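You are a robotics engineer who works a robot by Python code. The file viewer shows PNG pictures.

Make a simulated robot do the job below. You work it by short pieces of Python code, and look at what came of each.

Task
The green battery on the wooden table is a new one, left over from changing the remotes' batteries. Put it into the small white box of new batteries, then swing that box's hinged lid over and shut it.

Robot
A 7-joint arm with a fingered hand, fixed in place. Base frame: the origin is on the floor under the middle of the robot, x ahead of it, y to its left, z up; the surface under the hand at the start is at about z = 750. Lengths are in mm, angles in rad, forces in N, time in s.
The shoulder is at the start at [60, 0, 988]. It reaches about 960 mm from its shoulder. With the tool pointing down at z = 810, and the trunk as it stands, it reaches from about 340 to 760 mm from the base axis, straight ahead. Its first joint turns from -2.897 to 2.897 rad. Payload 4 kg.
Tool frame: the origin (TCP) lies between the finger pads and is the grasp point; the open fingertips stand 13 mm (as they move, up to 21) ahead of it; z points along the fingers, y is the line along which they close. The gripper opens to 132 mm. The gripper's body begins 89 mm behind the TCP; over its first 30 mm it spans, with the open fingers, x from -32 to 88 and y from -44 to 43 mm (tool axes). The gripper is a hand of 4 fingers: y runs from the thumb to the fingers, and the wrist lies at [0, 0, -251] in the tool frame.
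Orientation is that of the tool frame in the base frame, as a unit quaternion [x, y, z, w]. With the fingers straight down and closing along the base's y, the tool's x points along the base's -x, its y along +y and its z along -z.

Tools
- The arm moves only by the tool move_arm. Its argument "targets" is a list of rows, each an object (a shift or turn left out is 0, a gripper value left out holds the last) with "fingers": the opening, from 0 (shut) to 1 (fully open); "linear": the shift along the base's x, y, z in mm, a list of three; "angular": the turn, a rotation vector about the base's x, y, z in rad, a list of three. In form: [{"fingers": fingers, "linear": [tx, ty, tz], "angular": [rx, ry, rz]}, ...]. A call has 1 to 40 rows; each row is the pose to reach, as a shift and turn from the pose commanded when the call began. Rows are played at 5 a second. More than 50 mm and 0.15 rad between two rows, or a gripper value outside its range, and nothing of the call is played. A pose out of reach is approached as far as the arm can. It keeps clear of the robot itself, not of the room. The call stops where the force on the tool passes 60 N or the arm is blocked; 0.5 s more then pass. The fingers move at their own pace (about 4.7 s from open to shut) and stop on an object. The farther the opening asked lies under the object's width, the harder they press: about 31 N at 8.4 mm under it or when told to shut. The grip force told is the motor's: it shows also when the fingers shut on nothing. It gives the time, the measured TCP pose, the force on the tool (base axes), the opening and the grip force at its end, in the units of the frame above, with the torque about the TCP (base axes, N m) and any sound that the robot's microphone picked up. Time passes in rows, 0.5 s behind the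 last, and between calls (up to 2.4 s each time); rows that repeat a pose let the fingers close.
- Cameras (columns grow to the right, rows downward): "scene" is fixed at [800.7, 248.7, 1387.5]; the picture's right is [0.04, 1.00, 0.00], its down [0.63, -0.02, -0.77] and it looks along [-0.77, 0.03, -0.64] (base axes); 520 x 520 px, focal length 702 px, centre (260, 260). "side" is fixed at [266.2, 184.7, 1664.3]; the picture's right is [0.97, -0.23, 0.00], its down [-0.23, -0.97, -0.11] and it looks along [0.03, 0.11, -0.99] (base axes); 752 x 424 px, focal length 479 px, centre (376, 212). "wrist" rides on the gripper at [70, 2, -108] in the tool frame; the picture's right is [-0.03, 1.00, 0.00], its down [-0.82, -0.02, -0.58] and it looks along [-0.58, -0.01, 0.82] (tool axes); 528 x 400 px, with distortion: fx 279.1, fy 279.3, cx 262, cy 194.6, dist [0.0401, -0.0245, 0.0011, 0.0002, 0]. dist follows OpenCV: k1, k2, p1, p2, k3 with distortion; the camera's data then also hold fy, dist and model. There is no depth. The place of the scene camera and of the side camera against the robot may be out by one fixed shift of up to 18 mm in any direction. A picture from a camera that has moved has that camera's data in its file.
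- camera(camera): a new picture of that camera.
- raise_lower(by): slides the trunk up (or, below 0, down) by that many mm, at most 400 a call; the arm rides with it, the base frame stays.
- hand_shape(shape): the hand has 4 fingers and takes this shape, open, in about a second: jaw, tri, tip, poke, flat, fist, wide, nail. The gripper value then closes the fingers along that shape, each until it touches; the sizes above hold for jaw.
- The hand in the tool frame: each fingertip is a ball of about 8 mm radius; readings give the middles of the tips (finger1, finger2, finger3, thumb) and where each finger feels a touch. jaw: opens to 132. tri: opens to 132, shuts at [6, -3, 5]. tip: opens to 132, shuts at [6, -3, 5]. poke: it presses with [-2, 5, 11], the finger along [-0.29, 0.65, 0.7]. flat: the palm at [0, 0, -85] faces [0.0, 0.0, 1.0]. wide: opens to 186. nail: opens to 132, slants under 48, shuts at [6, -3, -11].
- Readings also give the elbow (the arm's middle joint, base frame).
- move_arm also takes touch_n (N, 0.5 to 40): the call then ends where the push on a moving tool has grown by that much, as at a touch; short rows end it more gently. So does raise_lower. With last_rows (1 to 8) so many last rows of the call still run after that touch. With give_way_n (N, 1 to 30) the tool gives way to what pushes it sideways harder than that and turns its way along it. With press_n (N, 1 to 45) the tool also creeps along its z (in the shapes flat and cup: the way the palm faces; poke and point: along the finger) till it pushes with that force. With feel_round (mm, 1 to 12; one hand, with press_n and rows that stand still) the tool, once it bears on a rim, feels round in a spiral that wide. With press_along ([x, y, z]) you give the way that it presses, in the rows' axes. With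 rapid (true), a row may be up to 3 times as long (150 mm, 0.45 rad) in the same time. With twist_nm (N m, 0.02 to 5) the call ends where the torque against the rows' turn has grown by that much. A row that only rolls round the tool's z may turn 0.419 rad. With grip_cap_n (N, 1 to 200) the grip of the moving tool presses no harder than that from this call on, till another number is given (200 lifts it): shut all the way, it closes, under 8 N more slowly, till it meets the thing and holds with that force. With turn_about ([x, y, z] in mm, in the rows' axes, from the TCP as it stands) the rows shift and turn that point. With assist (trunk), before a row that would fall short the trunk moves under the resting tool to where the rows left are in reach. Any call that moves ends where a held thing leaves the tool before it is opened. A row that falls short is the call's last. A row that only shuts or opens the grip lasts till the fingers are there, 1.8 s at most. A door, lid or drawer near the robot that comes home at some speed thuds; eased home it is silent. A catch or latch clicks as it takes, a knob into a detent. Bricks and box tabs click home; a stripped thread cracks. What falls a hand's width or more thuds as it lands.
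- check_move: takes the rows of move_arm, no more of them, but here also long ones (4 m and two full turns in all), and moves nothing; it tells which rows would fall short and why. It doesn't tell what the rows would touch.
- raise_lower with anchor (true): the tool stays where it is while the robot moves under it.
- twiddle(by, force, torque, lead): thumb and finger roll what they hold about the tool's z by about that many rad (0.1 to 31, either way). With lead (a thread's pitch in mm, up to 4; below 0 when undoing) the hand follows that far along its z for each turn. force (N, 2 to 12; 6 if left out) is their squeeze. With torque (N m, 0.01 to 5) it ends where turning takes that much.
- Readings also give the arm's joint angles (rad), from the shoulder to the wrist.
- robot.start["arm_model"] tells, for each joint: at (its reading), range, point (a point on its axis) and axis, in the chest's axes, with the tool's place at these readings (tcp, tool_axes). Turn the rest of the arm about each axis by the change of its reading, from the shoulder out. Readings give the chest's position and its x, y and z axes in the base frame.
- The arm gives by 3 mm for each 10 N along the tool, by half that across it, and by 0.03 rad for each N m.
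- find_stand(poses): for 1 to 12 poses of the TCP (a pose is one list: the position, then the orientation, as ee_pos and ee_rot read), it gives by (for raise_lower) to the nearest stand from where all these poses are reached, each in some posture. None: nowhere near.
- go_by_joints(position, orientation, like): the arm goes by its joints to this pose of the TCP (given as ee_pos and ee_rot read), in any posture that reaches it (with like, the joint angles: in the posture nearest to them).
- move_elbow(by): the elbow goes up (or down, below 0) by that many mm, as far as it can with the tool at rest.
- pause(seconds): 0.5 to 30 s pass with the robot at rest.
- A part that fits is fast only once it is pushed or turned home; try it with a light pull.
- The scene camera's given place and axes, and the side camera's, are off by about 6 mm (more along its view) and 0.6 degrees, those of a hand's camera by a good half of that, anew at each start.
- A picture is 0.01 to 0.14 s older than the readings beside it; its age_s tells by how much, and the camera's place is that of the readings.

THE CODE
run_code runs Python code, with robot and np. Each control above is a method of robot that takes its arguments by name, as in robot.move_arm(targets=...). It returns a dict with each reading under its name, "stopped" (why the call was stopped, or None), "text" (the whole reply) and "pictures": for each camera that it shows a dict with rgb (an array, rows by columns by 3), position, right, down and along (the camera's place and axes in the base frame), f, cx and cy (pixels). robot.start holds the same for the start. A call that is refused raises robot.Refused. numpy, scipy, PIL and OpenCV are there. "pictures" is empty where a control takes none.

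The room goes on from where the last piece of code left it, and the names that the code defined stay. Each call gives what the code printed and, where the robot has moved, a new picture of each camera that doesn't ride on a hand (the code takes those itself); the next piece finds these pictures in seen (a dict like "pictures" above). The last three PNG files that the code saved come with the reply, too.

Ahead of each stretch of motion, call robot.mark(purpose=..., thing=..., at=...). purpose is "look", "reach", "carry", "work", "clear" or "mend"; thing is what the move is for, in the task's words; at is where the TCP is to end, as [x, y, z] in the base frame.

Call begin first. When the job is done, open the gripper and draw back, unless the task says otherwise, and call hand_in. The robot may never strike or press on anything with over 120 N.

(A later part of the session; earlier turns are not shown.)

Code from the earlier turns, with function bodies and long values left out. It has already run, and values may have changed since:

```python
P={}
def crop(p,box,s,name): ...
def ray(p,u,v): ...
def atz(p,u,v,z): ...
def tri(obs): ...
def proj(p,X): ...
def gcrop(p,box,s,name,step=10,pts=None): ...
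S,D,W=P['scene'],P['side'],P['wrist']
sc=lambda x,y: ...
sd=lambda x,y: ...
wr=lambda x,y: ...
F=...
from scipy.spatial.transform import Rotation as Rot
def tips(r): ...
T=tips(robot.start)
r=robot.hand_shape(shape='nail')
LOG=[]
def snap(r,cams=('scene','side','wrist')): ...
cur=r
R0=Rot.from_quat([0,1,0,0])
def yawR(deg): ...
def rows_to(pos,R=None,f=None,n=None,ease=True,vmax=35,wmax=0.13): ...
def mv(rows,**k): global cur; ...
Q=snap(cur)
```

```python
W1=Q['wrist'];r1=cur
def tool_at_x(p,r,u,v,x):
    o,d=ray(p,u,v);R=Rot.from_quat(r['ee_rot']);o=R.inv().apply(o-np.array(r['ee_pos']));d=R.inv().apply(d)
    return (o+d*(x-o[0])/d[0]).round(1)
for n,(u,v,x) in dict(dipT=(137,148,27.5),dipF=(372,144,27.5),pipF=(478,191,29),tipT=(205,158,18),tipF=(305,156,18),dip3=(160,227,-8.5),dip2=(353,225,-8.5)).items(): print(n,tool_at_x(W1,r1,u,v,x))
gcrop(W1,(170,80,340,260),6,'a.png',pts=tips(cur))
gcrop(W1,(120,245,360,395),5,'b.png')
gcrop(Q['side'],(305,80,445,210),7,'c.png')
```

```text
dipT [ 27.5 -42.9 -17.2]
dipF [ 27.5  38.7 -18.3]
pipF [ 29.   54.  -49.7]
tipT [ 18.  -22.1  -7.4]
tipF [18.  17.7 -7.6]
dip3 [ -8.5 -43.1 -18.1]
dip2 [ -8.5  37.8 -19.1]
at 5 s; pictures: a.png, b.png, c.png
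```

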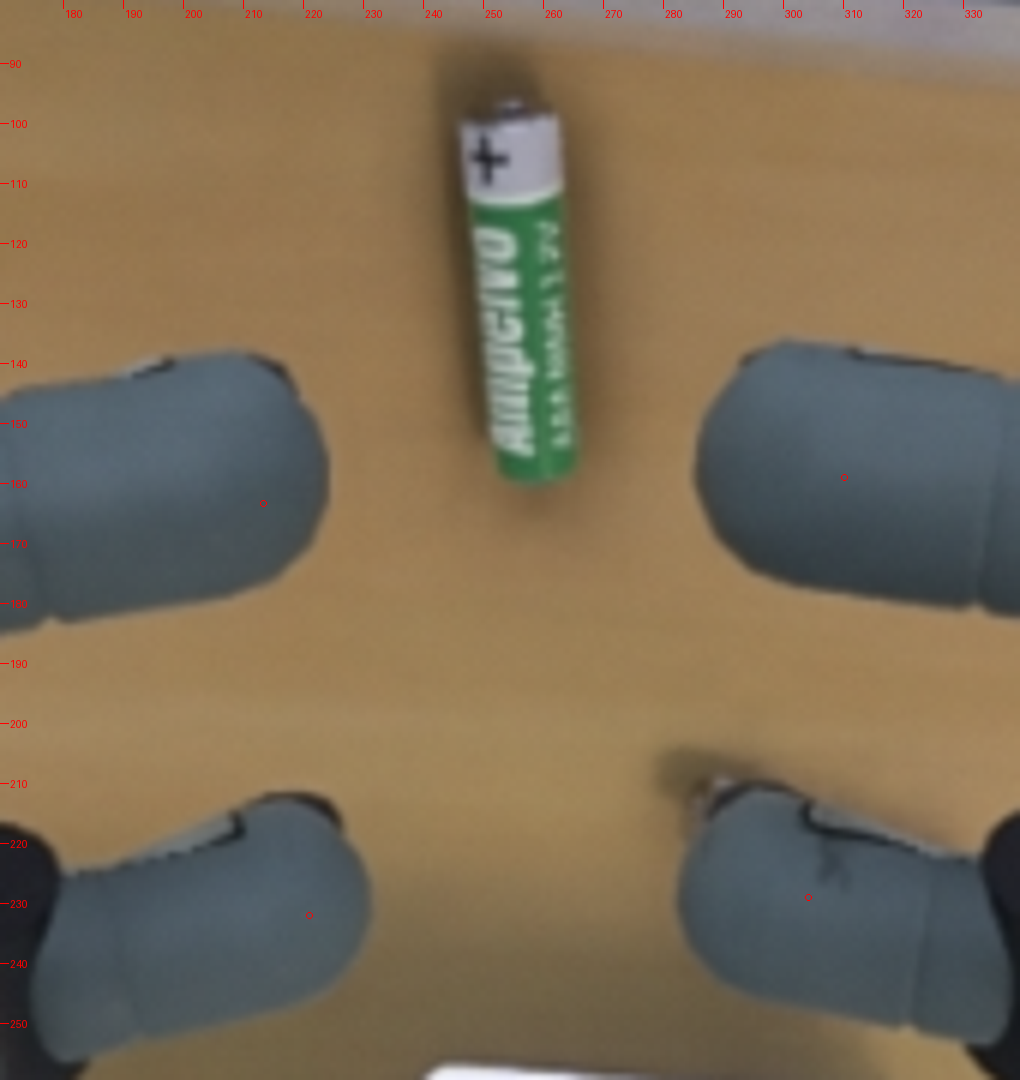

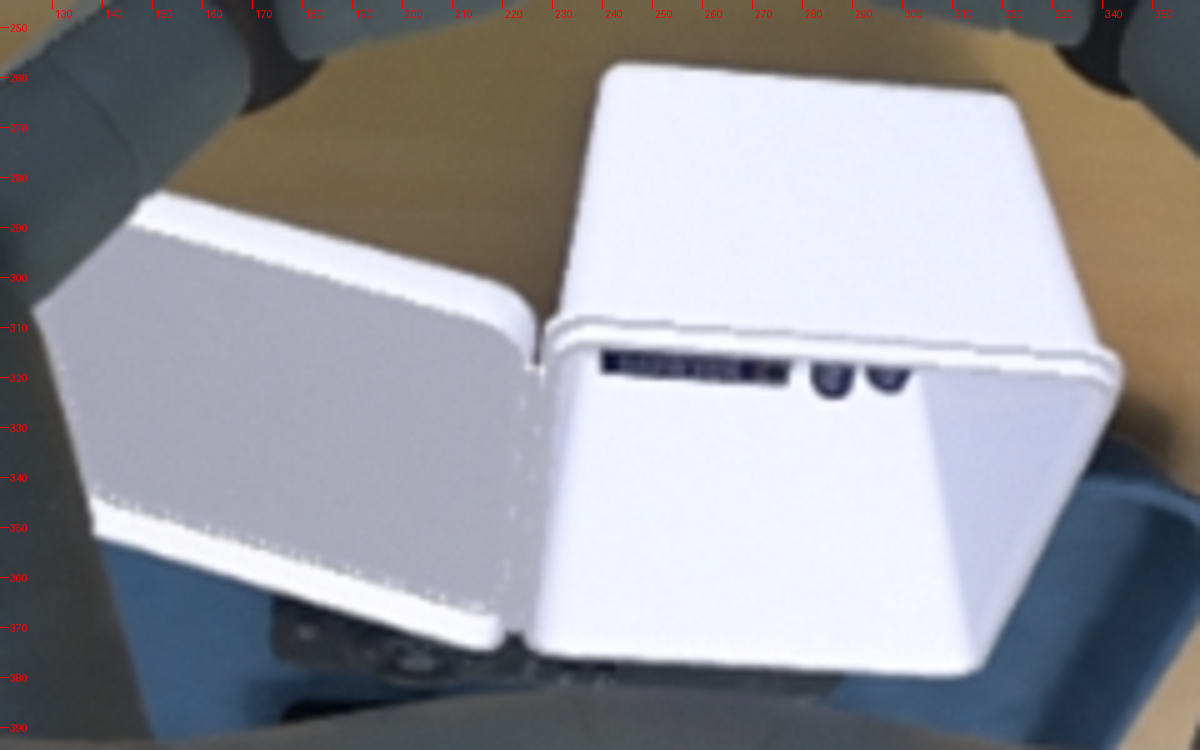

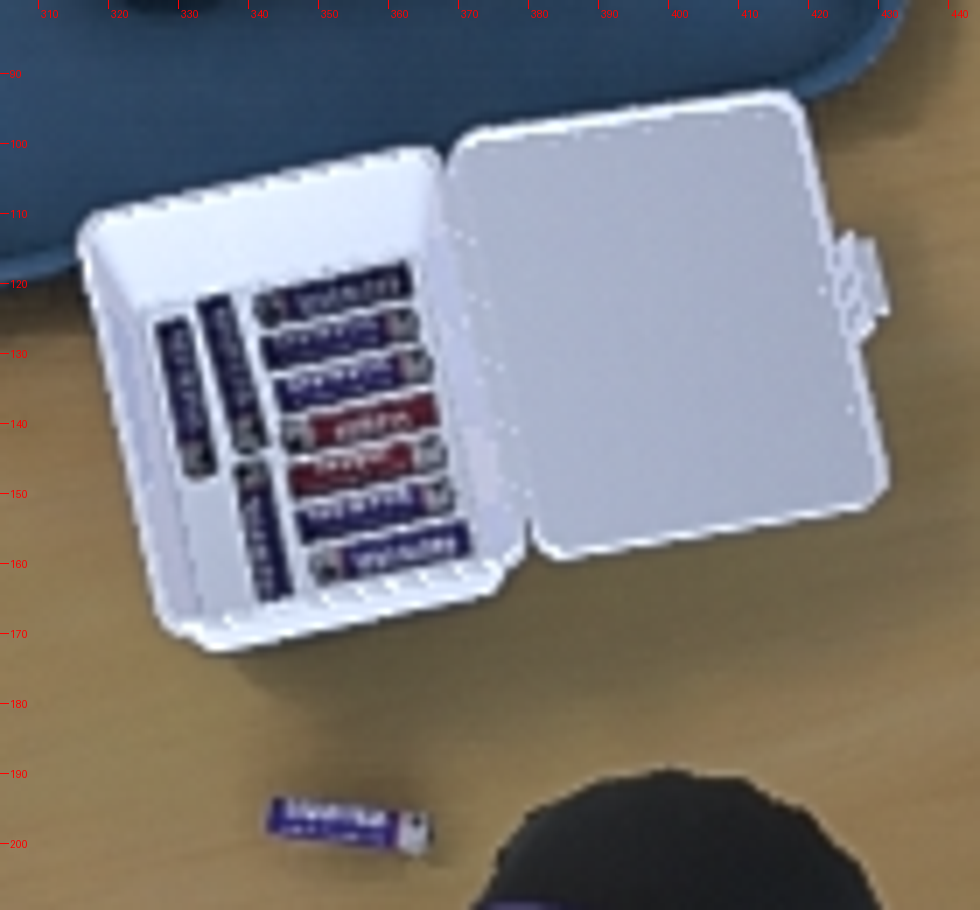

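```python
from scipy.optimize import least_squares
def corr(p,x):
    A=np.array([p['right'],p['down'],p['along']]).T
    q=dict(p); q['position']=np.array(p['position'])+A@x[:3]
    B=A@Rot.from_rotvec(x[3:6]).as_matrix()
    q['right'],q['down'],q['along']=B.T; return q
OB={
'gp':[(0,S,208.7,418.5),(1,D,394.8,243.2),(2,W,143,82.5),(2,W1,254.3,98.7)],
'gm':[(0,S,247,413),(1,D,387.2,222.2),(2,W,168,78),(2,W1,259,156.5)],
'pu':[(0,*sc(425,354)),(1,*sd(330,768)),(2,W,203,41.3)],
'r00':[(0,S,336,322.3),(2,W,231,13.8),(1,D,328,172.3),(2,W1,345.5,318)],
'r01':[(0,S,431.5,320),(2,W,325,13),(1,D,314.5,110.3),(2,W1,315.5,379.8)],
'r11':[(0,S,451,384),(2,W,316.5,95),(1,D,367,99),(2,W1,224,375.3)],
'r10':[(0,S,345.5,386.5),(2,W,235.5,95.5),(1,D,380.3,160.5),(2,W1,228.5,310)],
'l0':[(0,S,356,476),(2,W,239.8,151),(1,D,432.3,151.8)],
'l1':[(0,S,472.3,473),(2,W,308.5,151),(1,D,418,91.5)],
'tab':[(0,S,414,477),(2,W,274,158.3),(1,D,430.3,119)],
'b1':[(0,S,396.5,362.7),(2,W,289,26),(1,D,331,136.3)],
'b2':[(0,S,364,372),(2,W,258.5,36.5),(1,D,342.2,154.5)],
'b3':[(0,S,402,371),(2,W,291,37.5),(1,D,337.7,133)],
}
T0=tips(robot.start);T1=tips(r1)
KN=[(0,S,483,107,T0[0]),(0,S,496,126.5,T0[1]),(0,S,322.5,130.5,T0[2]),
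    (1,D,337,152.5,T0[3]),(1,D,367,146,T0[2]),
    (2,W,426,134,T0[0]),(2,W,404,205,T0[1]),(2,W,113,209,T0[2]),(2,W,85,142.5,T0[3]),
    (2,W1,305.5,156.5,T1[0]),(2,W1,299.5,229,T1[1]),(2,W1,214.5,230,T1[2]),(2,W1,204,158.5,T1[3])]
def BA():
    names=list(OB)
    x0=np.r_[np.zeros(18),np.concatenate([tri([o[1:] for o in OB[n]])[0] for n in names])]
    def res(x):
        C=x[:18].reshape(3,6);X=x[18:].reshape(-1,3);e=[]
        for c,sg in zip(C,[(9,.008),(9,.008),(2.5,.005)]): e+=list(c[:3]/sg[0])+list(c[3:]/sg[1])
        for n,Xi in zip(names,X):
            for c,p,u,v in OB[n]: e+=list((proj(corr(p,C[c]),Xi)-[u,v])/.8)
        for c,p,u,v,Xi in KN: e+=list((proj(corr(p,C[c]),Xi)-[u,v])/1.5)
        return np.array(e)
    s=least_squares(res,x0,x_scale='jac')
    C=s.x[:18].reshape(3,6);X=dict(zip(names,s.x[18:].reshape(-1,3)))
    sd_=np.sqrt(np.diag(np.linalg.inv(s.jac.T@s.jac)))[18:].reshape(-1,3)
    print(C.round(4),np.sqrt(np.mean(s.fun**2)),np.abs(s.fun).max())
    for (n,v),q in zip(X.items(),sd_): print(n,v.round(1),q.round(1))
    return C,X
np.set_printoptions(suppress=True)
C,X=BA()
d=X['gm']-X['gp'];print((X['gm']+X['gp'])/2,np.linalg.norm(d),np.degrees(np.arctan2(d[1],d[0])))
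for z in (748,751,754):
    a,b=atz(corr(W1,C[2]),254.3,98.7,z),atz(corr(W1,C[2]),259,156.5,z);d=b-a;print((a+b)/2,np.linalg.norm(d),np.degrees(np.arctan2(d[1],d[0])))
```

```text
[[ 7.5141  1.5459 -5.7095  0.0069  0.0033 -0.    ]
 [-5.2331 -7.8207 11.3517 -0.0063 -0.0021  0.0004]
 [ 2.0851  0.8364 -1.2306 -0.0034  0.0045 -0.0004]] 0.6950038013520156 2.2145174476839125
gp [304.4 220.  754.7] [0.5 0.7 2.1]
gm [297.8 262.1 754.7] [0.6 0.8 1.9]
pu [249.6 322.5 756.4] [1.  1.  2.2]
r00 [215.4 370.9 812.8] [0.8 1.  1.1]
r01 [216.7 484.2 813.4] [1.  1.2 1.3]
r11 [312.7 483.2 812.7] [0.8 1.2 1.3]
r10 [311.3 369.2 812.6] [0.6 1.  1.1]
l0 [408.2 367.5 790.4] [0.9 1.1 2. ]
l1 [410.2 482.7 791.8] [1.  1.3 1.9]
tab [417.8 422.9 800. ] [1.  1.2 1.9]
b1 [233.2 445.9 760.1] [1.1 1.2 2.2]
b2 [245.3 404.5 759.3] [1.  1.2 2.1]
b3 [247.1 449.4 760.6] [1.1 1.2 2.1]
[301.09016386 241.06452299 754.67967661] 42.671852566984874 98.86474697194267
[300.88326603 243.53695433 748.        ] 44.171962703668434 99.55215269189019
[300.9518757  242.31238546 751.        ] 43.48953760681711 99.55215269189019
[301.02048537 241.08781659 754.        ] 42.80711250996569 99.55215269189013
at 5 s; pictures: none, as the robot has not moved
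```

```python
robot.mark(purpose="reach",thing="green battery",at=[301,241.5,750])
mv(rows_to([301,241.5,766],yawR(99.4),n=6))
Q=snap(cur);W2=Q['wrist'];r2=cur
gcrop(corr(W2,C[2]),(170,110,340,280),6,'a.png',pts=list(tips(cur))+[X['gp'],X['gm']])
gcrop(corr(W2,C[2]),(0,0,528,400),2,'c.png',step=20,pts=list(X.values()))
```

```text
t: 6.7
ee_pos: [301.9, 242.3, 767.5]
ee_rot: [0.763, -0.647, -0.001, 0.003]
contact_force: [-0.3, -0.2, -0.1]
torque: [0.03, 0.01, -0.02]
width: 22.9
gripper_force: 0.0
shape: nail
fingertips: [[18.0, 19.4, -10.3], [-17.9, 19.2, -10.8], [-18.4, -19.2, -11.2], [17.5, -18.3, -11.1]]
joint angles: [-0.654, 0.419, 0.15, 2.339, -0.157, 0.398, -2.368]
elbow: [202.0, 114.4, 1308.3]
joints allow a turn about the tool's z of: [6.283, -1.571]
trunk travel left (down, up): [-433.0, 157.0]
chest position: [0.7, -1.1, 988.1]
chest axes: [[1.0, 0.0, -0.0002], [0.0, 1.0, -0.0001], [0.0002, 0.0001, 1.0]]
at 7 s; pictures: scene, side, a.png, c.png
```

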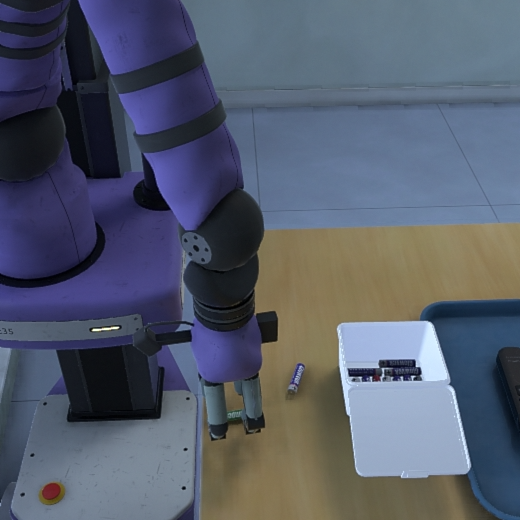

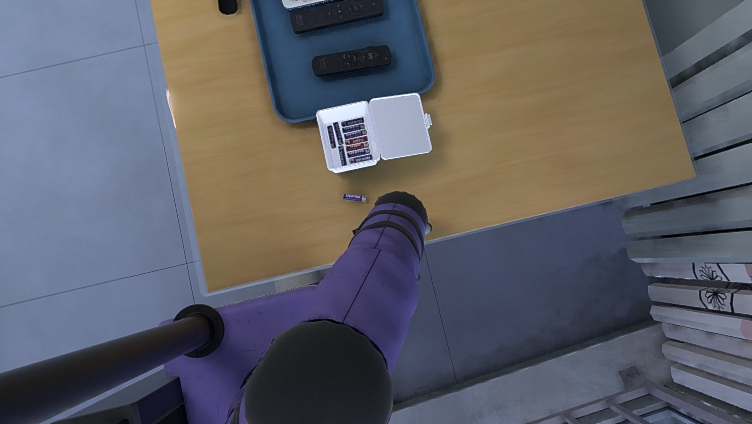

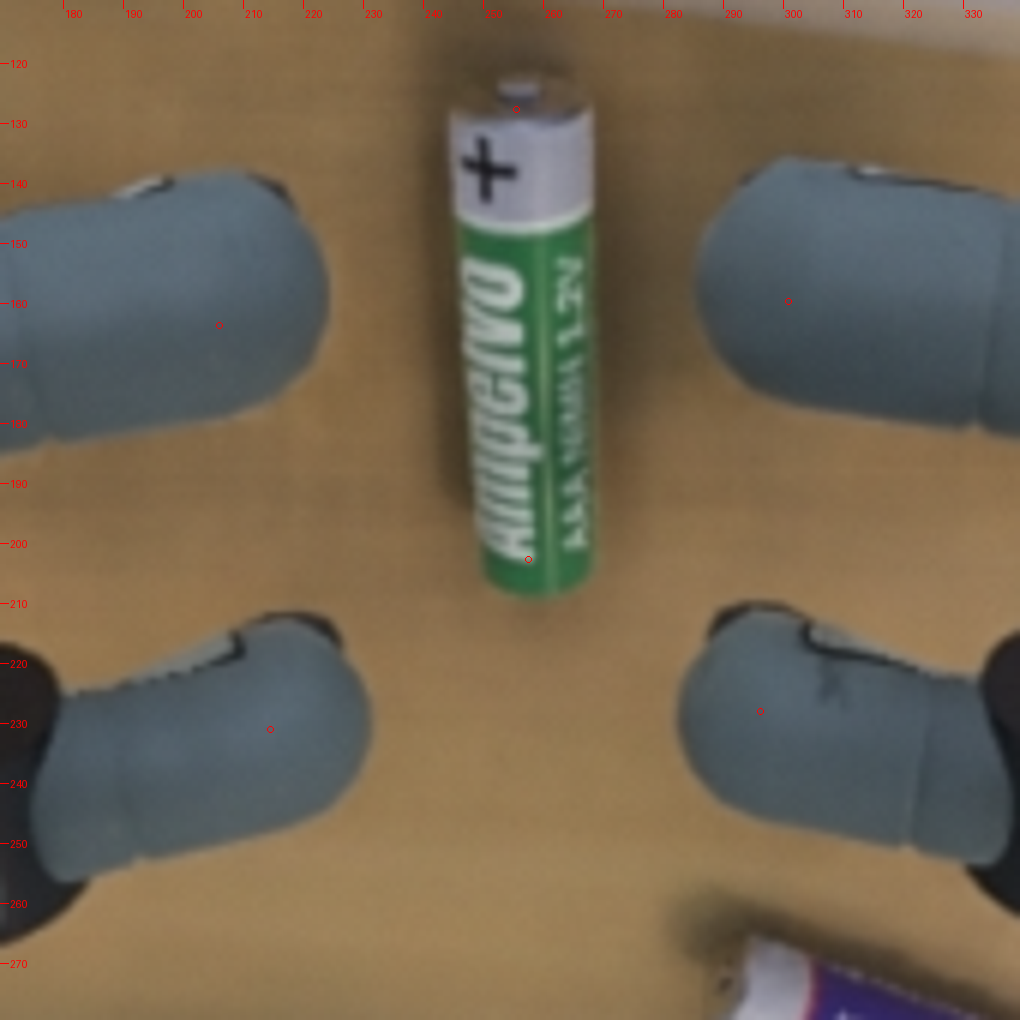

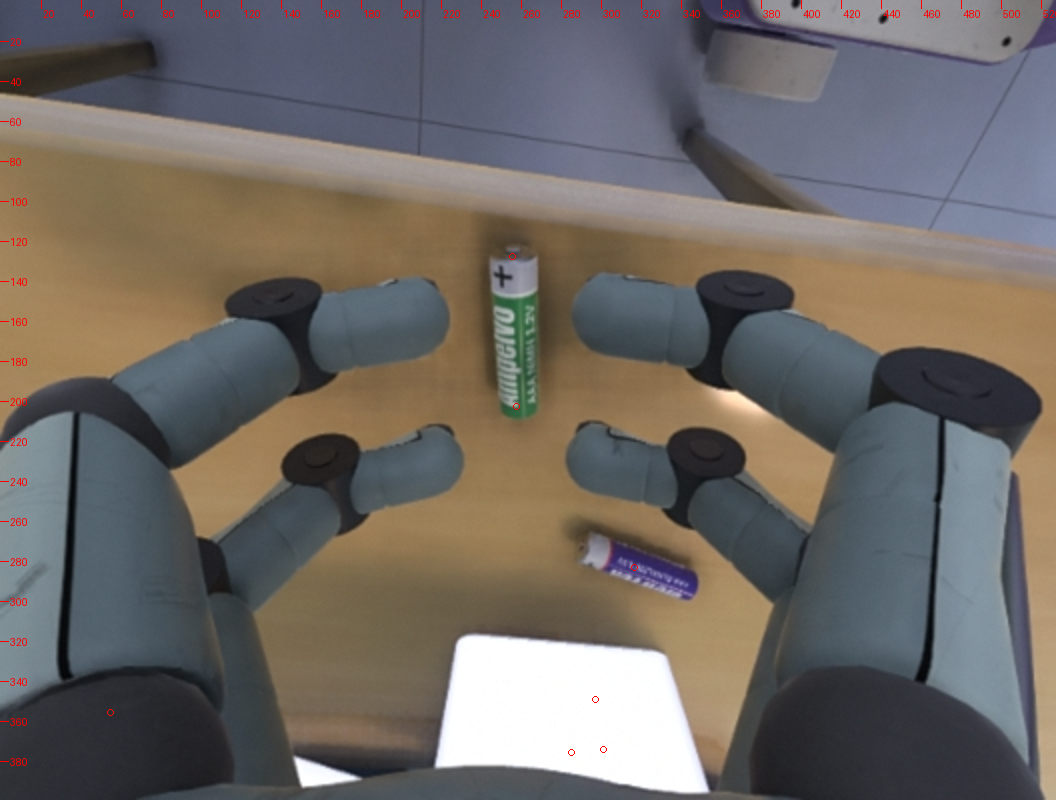

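```python
OB['gp'].append((2,W2,256.3,126.2));OB['gm'].append((2,W2,259,203.3));OB['pu'].append((2,W2,319.5,283.5))
C,X=BA()
m=(X['gm']+X['gp'])/2;d=X['gm']-X['gp'];print(m,np.linalg.norm(d),np.degrees(np.arctan2(d[1],d[0])))
R=Rot.from_quat(cur['ee_rot'])
for n in ('gp','gm'): print(R.inv().apply(X[n]-cur['ee_pos']))
```

```text
[[ 7.3749  2.1914 -5.8892  0.008   0.0033  0.0007]
 [-4.6888 -8.0834 10.9521 -0.0069 -0.0032  0.0007]
 [ 2.0393  1.0277 -1.1851 -0.0019  0.0046 -0.0008]] 0.7157026280268709 2.276033930376608
gp [304.2 219.6 754.3] [0.4 0.6 1.6]
gm [297.3 262.  755. ] [0.4 0.8 1.3]
pu [248.2 322.3 756.5] [0.6 1.  1.1]
r00 [215.2 370.8 812.6] [0.7 0.9 1. ]
r01 [216.4 484.2 813. ] [0.9 1.1 1.1]
r11 [312.5 483.1 812.4] [0.8 1.1 1.1]
r10 [311.1 369.  812.5] [0.6 0.9 1. ]
l0 [407.8 367.3 790. ] [0.9 1.  1.7]
l1 [409.8 482.6 791.3] [1.  1.2 1.8]
tab [417.5 422.8 799.6] [1.  1.1 1.7]
b1 [232.7 445.8 759.9] [1.  1.1 2. ]
b2 [244.9 404.4 759.1] [1.  1.1 1.9]
b3 [246.6 449.4 760.4] [1.  1.1 1.9]
[300.76416016 240.82882807 754.62835534] 42.96578880132659 99.15534059464011
[22.71415258  1.37721992 13.29631827]
[-20.24326646   1.19368153  12.46838722]
at 7 s; pictures: none, as the robot has not moved
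```

```python
robot.mark(purpose="reach",thing="green battery",at=[300.8,240.8,749])
mv([dict(linear=[-.5,-.7,-5]),dict(linear=[-.9,-1.3,-10]),dict(linear=[-.9,-1.3,-14])]+[dict(linear=[-.9,-1.3,-z]) for z in (16,17.5,19,20.5,22,23.5)],touch_n=2.5)
Q=snap(cur,('wrist',))
gcrop(corr(Q['wrist'],C[2]),(170,110,340,280),6,'a.png',pts=list(tips(cur))+[X['gp'],X['gm']])
```

```text
t: 8.9
ee_pos: [301.2, 240.2, 747.6]
ee_rot: [0.763, -0.647, -0.001, 0.002]
contact_force: [-0.6, 0.3, 2.2]
torque: [-0.02, -0.06, -0.01]
width: 23.0
gripper_force: 0.0
shape: nail
fingertips: [[18.0, 19.4, -10.3], [-17.9, 19.2, -10.8], [-18.9, -19.3, -11.3], [17.5, -18.3, -11.1]]
touch: [-, -, [-19.1, -16.6, -2.4], -]
joint angles: [-0.672, 0.475, 0.129, 2.349, -0.183, 0.33, -2.344]
elbow: [214.2, 127.9, 1298.7]
joints allow a turn about the tool's z of: [6.283, -1.571]
trunk travel left (down, up): [-433.0, 157.0]
chest position: [0.6, -1.1, 988.1]
chest axes: [[1.0, 0.0, -0.0001], [0.0, 1.0, 0.0], [0.0001, 0.0, 1.0]]
stopped in row 8: the force on the tool changed by as much as was asked; the commanded pose now lies on the row's line, as far along as the tool got
at 9 s; pictures: scene, side, a.png
```

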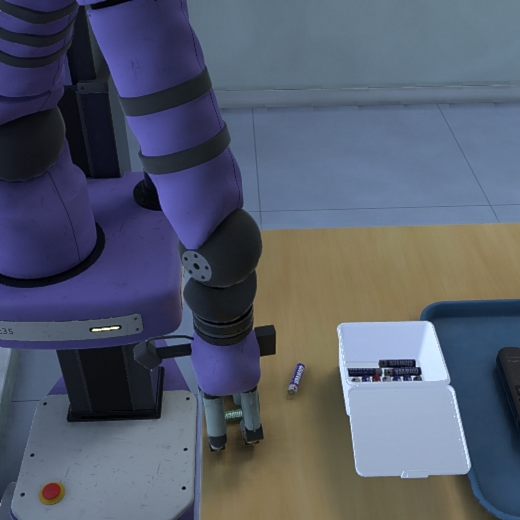

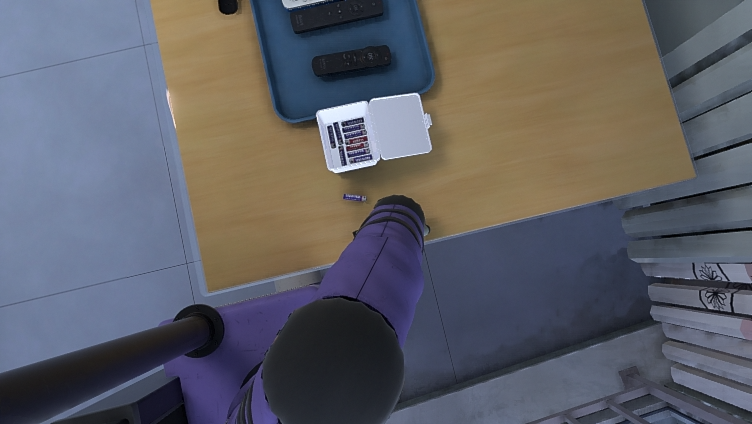

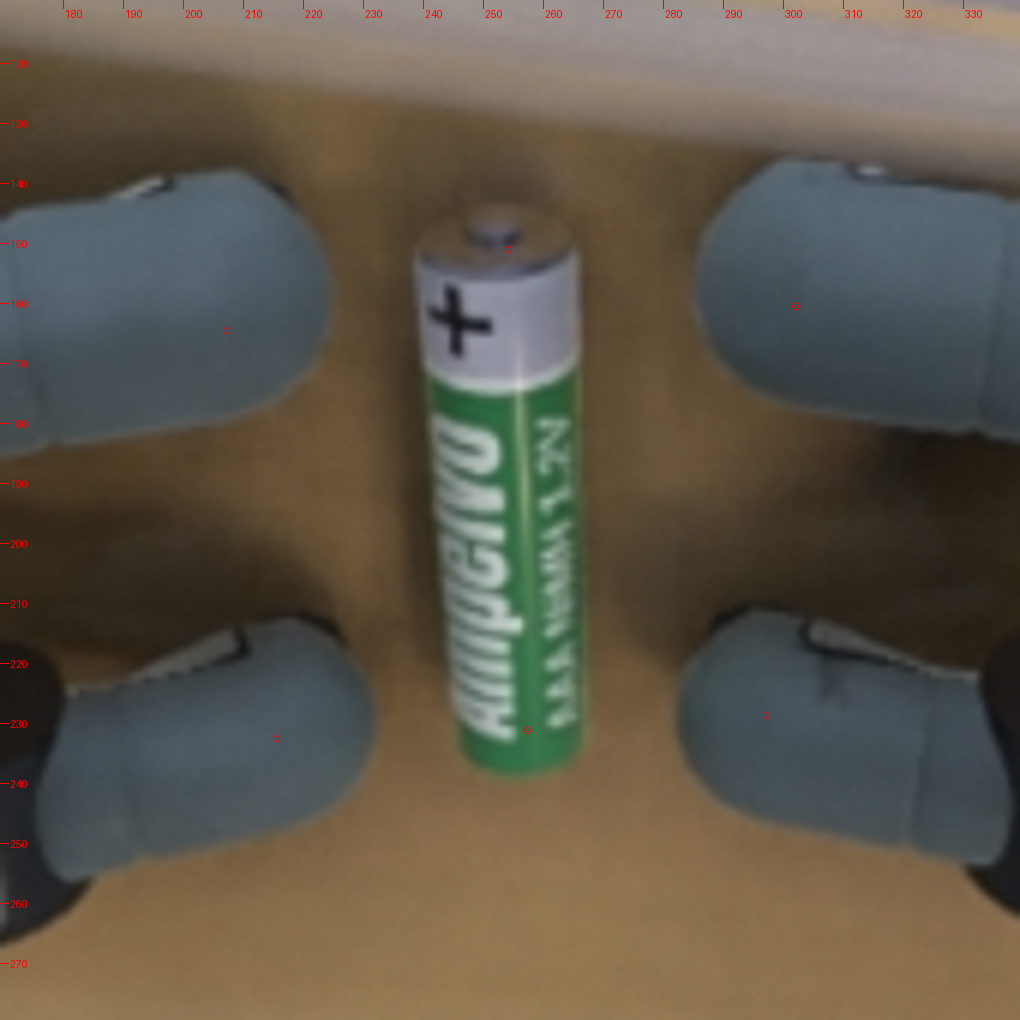

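```python
mv([dict(fingers=0)]*3,grip_cap_n=5,press_n=3)
Q=snap(cur,('wrist',))
gcrop(corr(Q['wrist'],C[2]),(170,110,340,280),6,'a.png',pts=list(tips(cur))+[X['gp'],X['gm']])
```

```text
t: 10.8
ee_pos: [300.5, 239.5, 746.1]
ee_rot: [0.763, -0.647, -0.001, 0.002]
contact_force: [0.7, -0.2, 3.9]
mean force: [-0.24, 0.0, 2.23]
torque: [0.05, 0.02, 0.01]
width: 8.0
gripper_force: 5.1
shape: nail
fingertips: [[17.9, 10.7, -12.0], [-18.5, 11.3, -11.4], [-17.9, -11.0, -11.8], [17.8, -12.4, -12.0]]
touch: [[18.3, 5.2, -10.4], [-18.1, 5.5, -9.4], [-18.3, -6.1, -9.2], [18.2, -6.4, -10.4]]
joint angles: [-0.67, 0.478, 0.131, 2.347, -0.185, 0.328, -2.344]
elbow: [213.1, 127.5, 1299.0]
joints allow a turn about the tool's z of: [6.283, -1.571]
trunk travel left (down, up): [-433.0, 157.0]
chest position: [0.5, -1.2, 988.2]
chest axes: [[1.0, 0.0, 0.0], [0.0, 1.0, 0.0], [0.0, 0.0, 1.0]]
at 11 s; pictures: scene, side, a.png
```

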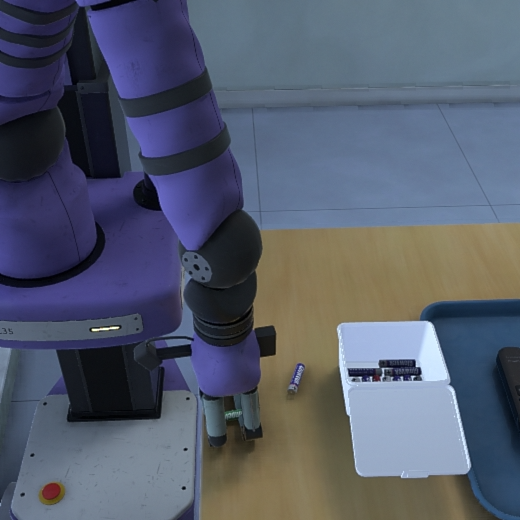

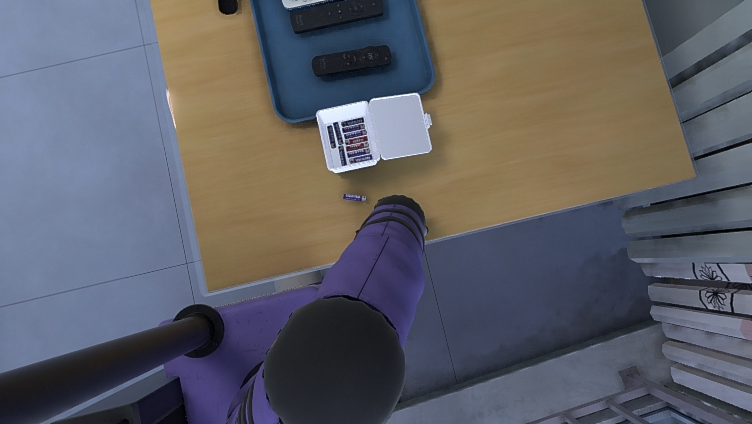

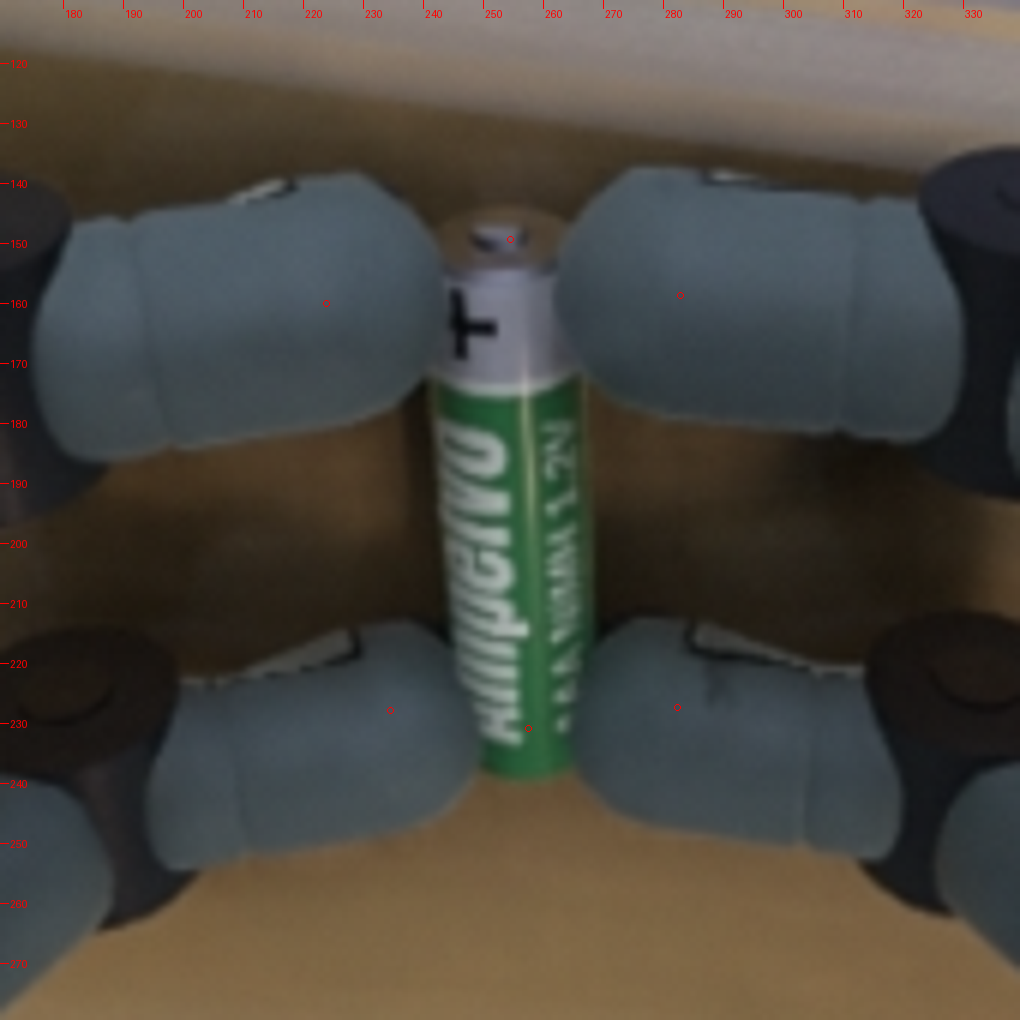

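```python
def bez(Ps,s):
    Ps=[np.array(p,float) for p in Ps]
    while len(Ps)>1: Ps=[a*(1-s)+b*s for a,b in zip(Ps[:-1],Ps[1:])]
    return Ps[0]
sm=lambda s:s*s*(3-2*s)
def rows_abs(poses,f=None,p0=None):
    p0=np.array(cur['ee_pos']) if p0 is None else p0;Rc=Rot.from_quat(cur['ee_rot']);rows=[]
    for p,R in poses:
        row=dict(linear=(np.array(p)-p0).tolist(),angular=([0,0,0] if R is None else (R*Rc.inv()).as_rotvec().tolist()))
        if f is not None: row['fingers']=f
        rows.append(row)
    return rows
p=np.array(cur['ee_pos'])
poses=[(p+[0,0,z],None) for z in (8,16,24)]
n=17
for i in range(1,n+1):
    s=i/n; u=0.25*(1-(1-s)**2)+0.75*sm(s)
    poses.append((bez([p+[0,0,24],p+[0,0,140],[275,370,885],[263.8,426.8,840]],u),yawR(99.4-100.1*sm(s))))
for q,_ in poses: print(q.round(0),end=' ')
robot.mark(purpose="carry",thing="green battery",at=[263.8,426.8,780])
mv(rows_abs(poses))
Q=snap(cur);W3=Q['wrist'];r3=cur
gcrop(corr(W3,C[2]),(0,0,528,400),2.5,'c.png',step=20,pts=list(X.values()))
gcrop(corr(Q['scene'],C[0]),(300,200,520,500),3.5,'a.png',pts=list(X.values())+list(tips(cur)))
```

```text
[300. 240. 754.] [300. 240. 762.] [300. 240. 770.] [300. 240. 782.] [300. 242. 797.] [299. 247. 813.] [298. 255. 828.] [295. 266. 842.] [292. 281. 853.] [289. 298. 861.] [285. 317. 866.] [281. 337. 868.] [278. 357. 867.] [274. 375. 864.] [271. 391. 859.] [268. 404. 854.] [266. 414. 849.] [265. 421. 844.] [264. 425. 841.] [264. 427. 840.] Traceback (most recent call last):
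  File "code12", line 22, in <module>
    mv(rows_abs(poses))
    ~~^^^^^^^^^^^^^^^^^
  File "code5", line 21, in mv
    cur=robot.move_arm(targets=rows,**k); print(cur['text']); return cur
Refused: row 11 steps farther than a row can; nothing moved
at 11 s; pictures: scene, side
```

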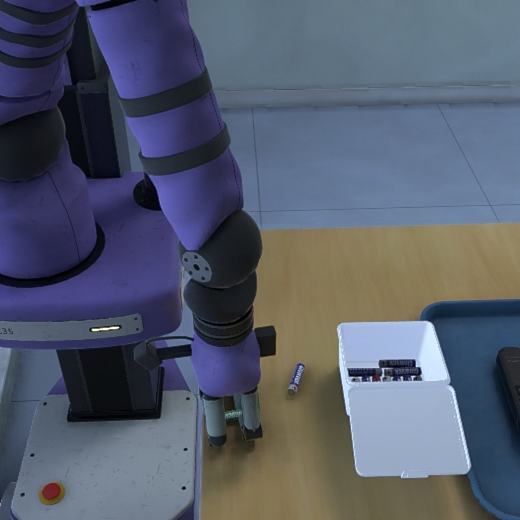

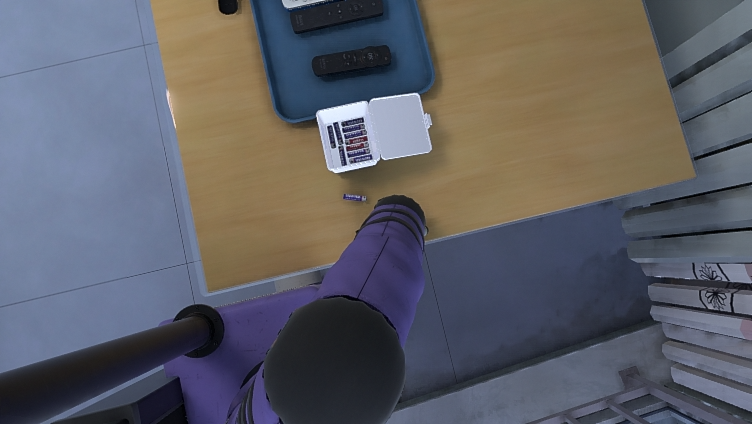

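```python
poses=[(p+[0,0,z],None) for z in (8,16,24)]
n=18
for i in range(1,n+1):
    s=i/n; u=0.25*(1-(1-s)**2)+0.75*sm(s)
    poses.append((bez([p+[0,0,24],p+[0,0,130],[272,385,875],[263.8,426.8,828]],u),yawR(99.4-100.1*(0.2*s+0.8*sm(s)))))
mv(rows_abs(poses))
Q=snap(cur);W3=Q['wrist'];r3=cur
gcrop(corr(W3,C[2]),(0,0,528,400),2.5,'c.png',step=20,pts=list(X.values()))
gcrop(corr(Q['scene'],C[0]),(300,200,520,500),3.5,'a.png',pts=list(X.values())+list(tips(cur)))
```

```text
t: 15.5
ee_pos: [264.4, 428.1, 826.4]
ee_rot: [0.006, 1.0, -0.002, -0.004]
contact_force: [-0.1, 0.1, 0.5]
torque: [0.04, 0.02, 0.0]
width: 7.4
gripper_force: 5.2
shape: nail
fingertips: [[17.9, 10.7, -12.0], [-18.5, 11.3, -11.4], [-18.1, -11.4, -10.8], [18.0, -11.9, -10.8]]
touch: [[18.1, 5.0, -9.4], [-19.0, 5.0, -9.2], [-17.8, -4.6, -8.9], [19.0, -6.5, -9.3]]
joint angles: [-1.208, 0.529, -0.11, 1.841, 0.086, 0.784, -0.506]
elbow: [139.7, 203.1, 1288.8]
joints allow a turn about the tool's z of: [4.189, -3.491]
trunk travel left (down, up): [-433.0, 157.0]
chest position: [0.6, -1.1, 987.8]
chest axes: [[1.0, 0.0, -0.0001], [0.0, 1.0, -0.0001], [0.0001, 0.0001, 1.0]]
at 15 s; pictures: scene, side, c.png, a.png
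```

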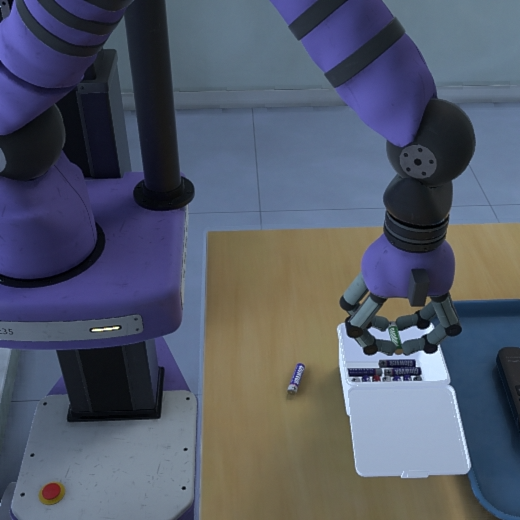

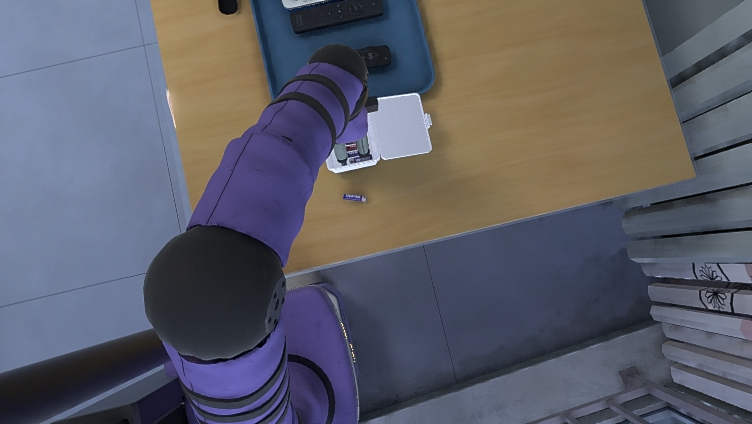

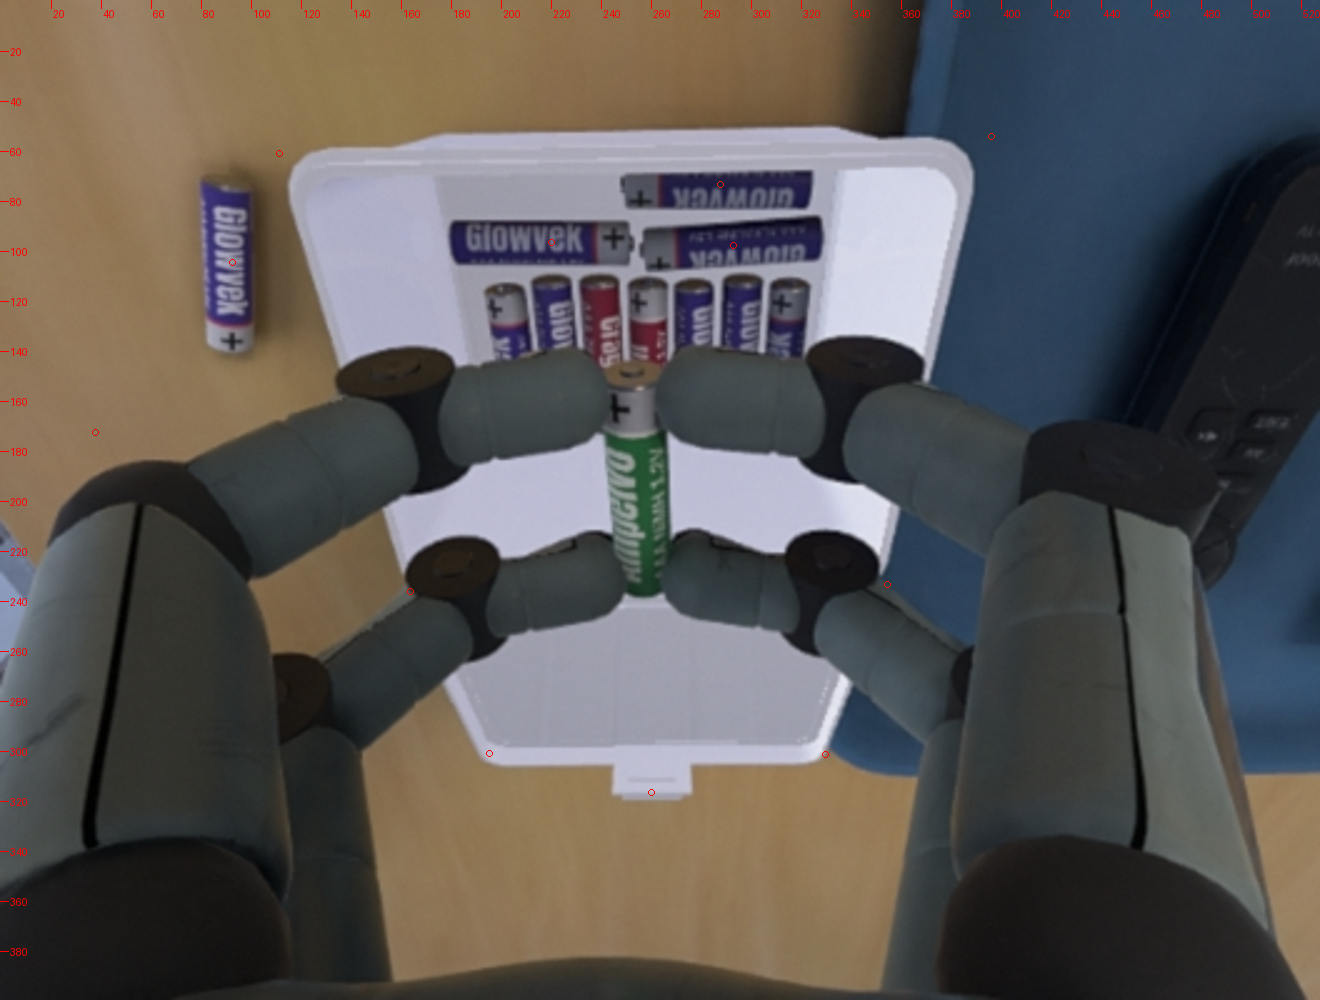

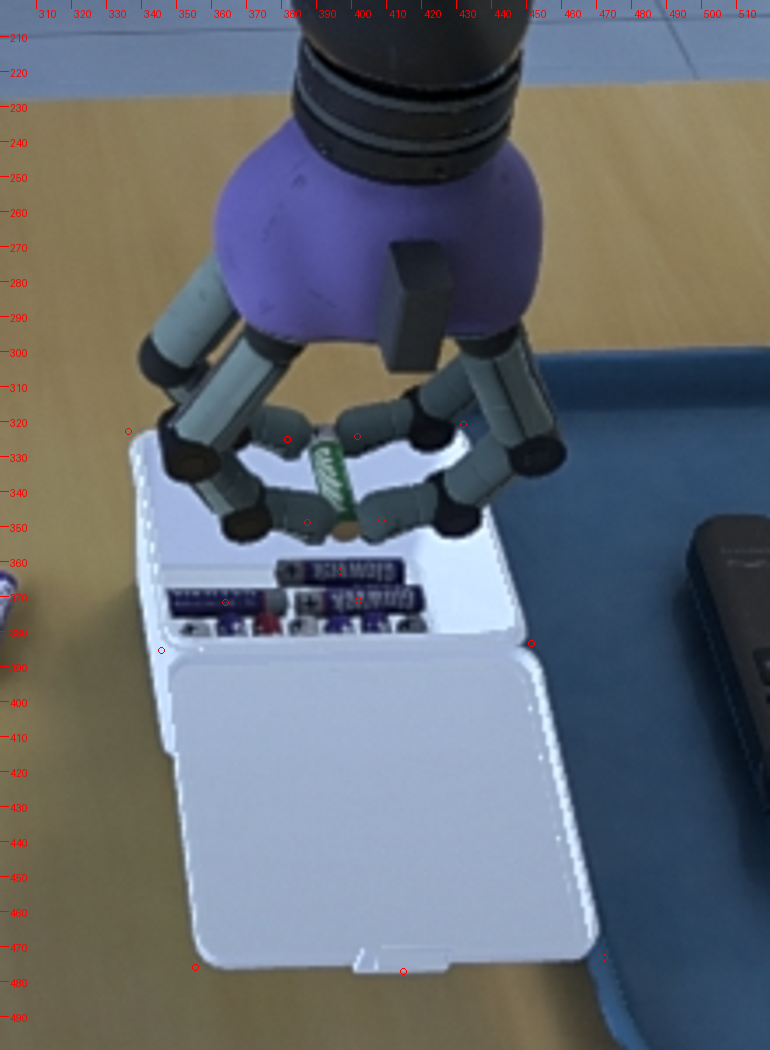

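```python
Wc=corr(W3,C[2]);Sc=corr(Q['scene'],C[0])
for n,(u,v,x) in dict(dipT=(157,148,27.5),dipF=(345.5,143.5,27.5),pipF=(449,184,29),dip3=(181,225.5,-8.5),dip2=(332,224,-8.5),pip3=(109,275,-7)).items(): print(n,tool_at_x(Wc,r3,u,v,x))
for n,(u,v,x) in dict(dip3=(369.8,350,-27.5),dip2=(430.5,348,-27.5),pip3=(354.5,331.5,-29),pip2=(453.3,329.3,-29),mcp3=(379,295,-29),mcp2=(440,294,-29)).items(): print(n,tool_at_x(Sc,r3,u,v,x))
gcrop(Wc,(100,40,410,170),4.5,'a.png')
gcrop(Wc,(160,220,360,330),6,'b.png')
for u,v in [(122,80),(133,125),(381,80),(369,130),(250,66),(250,57),(116,80),(388,80)]: print((u,v),atz(Wc,u,v,812.5).round(1))
for u,v in [(203,130),(221,130),(240,130),(259,130),(277,130),(296,130),(315,130),(259,112),(220,96),(293,97),(287,75),(174,80),(333,80)]: print((u,v),atz(Wc,u,v,758).round(1))
```

```text
dipT [ 27.5 -33.5 -22.2]
dipF [ 27.5  30.7 -21.6]
pipF [ 29.   49.4 -49.7]
dip3 [ -8.5 -32.4 -21.2]
dip2 [ -8.5  30.5 -21.9]
pip3 [ -7.  -50.1 -47.2]
dip3 [-27.5 -32.9 -19.2]
dip2 [-27.5  31.9 -20.7]
pip3 [-29.  -52.2 -49. ]
pip2 [-29.   50.7 -49.8]
mcp3 [-29.  -32.5 -99.6]
mcp2 [-29.   28.3 -99.7]
(122, 80) [222.4 372.7 812.5]
(133, 125) [241.8 371.4 812.5]
(381, 80) [225.9 480.6 812.5]
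(369, 130) [247.7 479.8 812.5]
(250, 66) [218.6 426.4 812.5]
(250, 57) [215.3 426.6 812.5]
(116, 80) [222.4 370.3 812.5]
(388, 80) [226.1 483.5 812.5]
(203, 130) [266.6 390.  758. ]
(221, 130) [267.  402.1 758. ]
(240, 130) [267.4 414.8 758. ]
(259, 130) [267.8 427.5 758. ]
(277, 130) [268.2 439.5 758. ]
(296, 130) [268.6 452.2 758. ]
(315, 130) [269.1 464.9 758. ]
(259, 112) [255.7 428.  758. ]
(220, 96) [244.9 404.1 758. ]
(293, 97) [247.  449.5 758. ]
(287, 75) [234.1 445.6 758. ]
(174, 80) [234.8 377.6 758. ]
(333, 80) [237.9 473.2 758. ]
at 15 s; pictures: a.png, b.png
```

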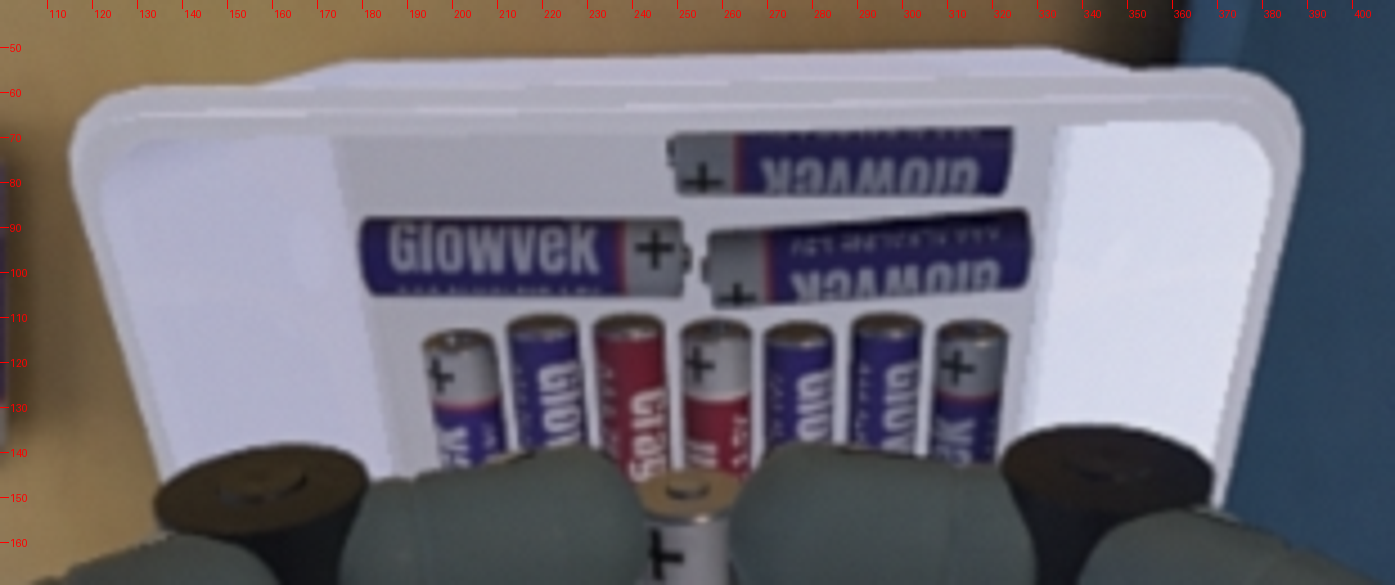

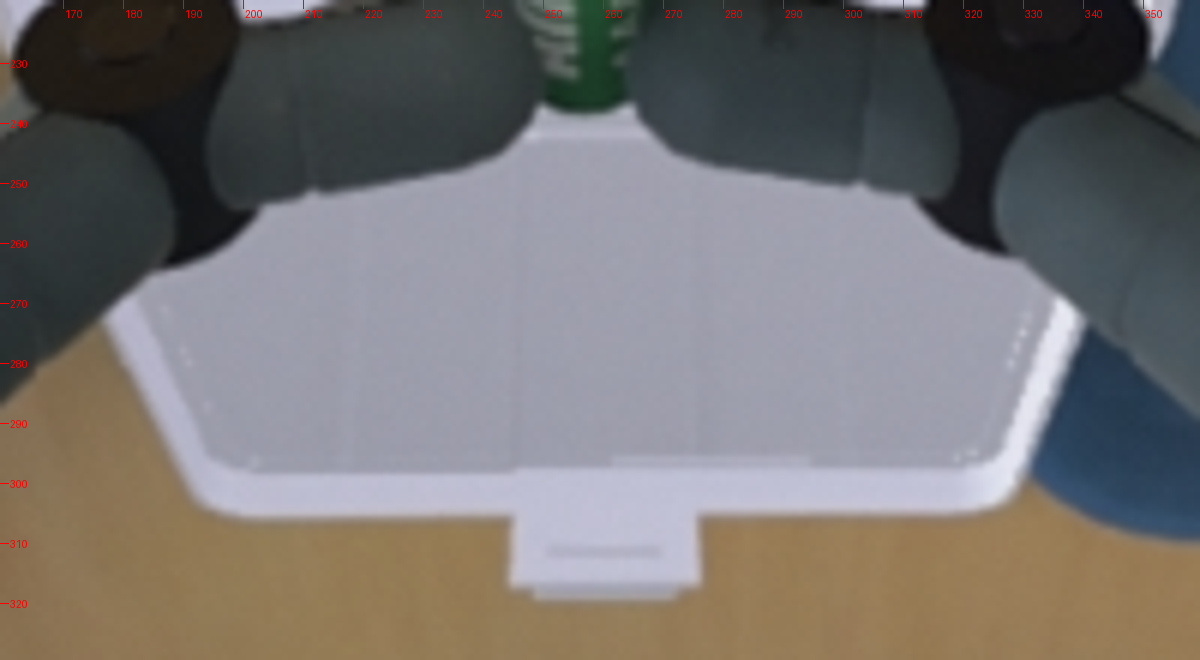

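```python
robot.mark(purpose="carry",thing="green battery",at=[270,426.8,781])
rows=rows_to([270,427.2,781],None,n=6)
mv(rows,touch_n=2.5)
Q=snap(cur);W4=Q['wrist'];r4=cur
gcrop(corr(W4,C[2]),(0,0,528,400),2.5,'c.png',step=20,pts=list(X.values()))
gcrop(corr(Q['scene'],C[0]),(320,280,480,440),6,'a.png',pts=list(X.values())+list(tips(cur)))
```

```text
t: 18.3
ee_pos: [269.6, 427.5, 783.6]
ee_rot: [0.006, 1.0, -0.001, -0.004]
contact_force: [-0.2, 0.6, 1.1]
torque: [0.02, 0.03, -0.03]
width: 7.3
gripper_force: 5.1
shape: nail
fingertips: [[17.9, 10.7, -12.0], [-18.5, 11.3, -11.4], [-18.1, -11.4, -10.8], [18.0, -11.9, -10.8]]
touch: [[18.4, 5.3, -9.8], [-18.4, 5.5, -8.9], [-18.3, -5.5, -9.3], [18.2, -6.5, -8.8]]
joint angles: [-1.183, 0.609, -0.093, 1.864, 0.093, 0.679, -0.524]
elbow: [156.8, 223.8, 1268.1]
joints allow a turn about the tool's z of: [4.189, -3.491]
trunk travel left (down, up): [-433.0, 157.0]
chest position: [0.6, -1.1, 987.8]
chest axes: [[1.0, 0.0, -0.0001], [0.0, 1.0, -0.0001], [0.0001, 0.0001, 1.0]]
stopped in row 6: the force on the tool changed by as much as was asked; the commanded pose now lies on the row's line, as far along as the tool got
at 18 s; pictures: scene, side, c.png, a.png
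```

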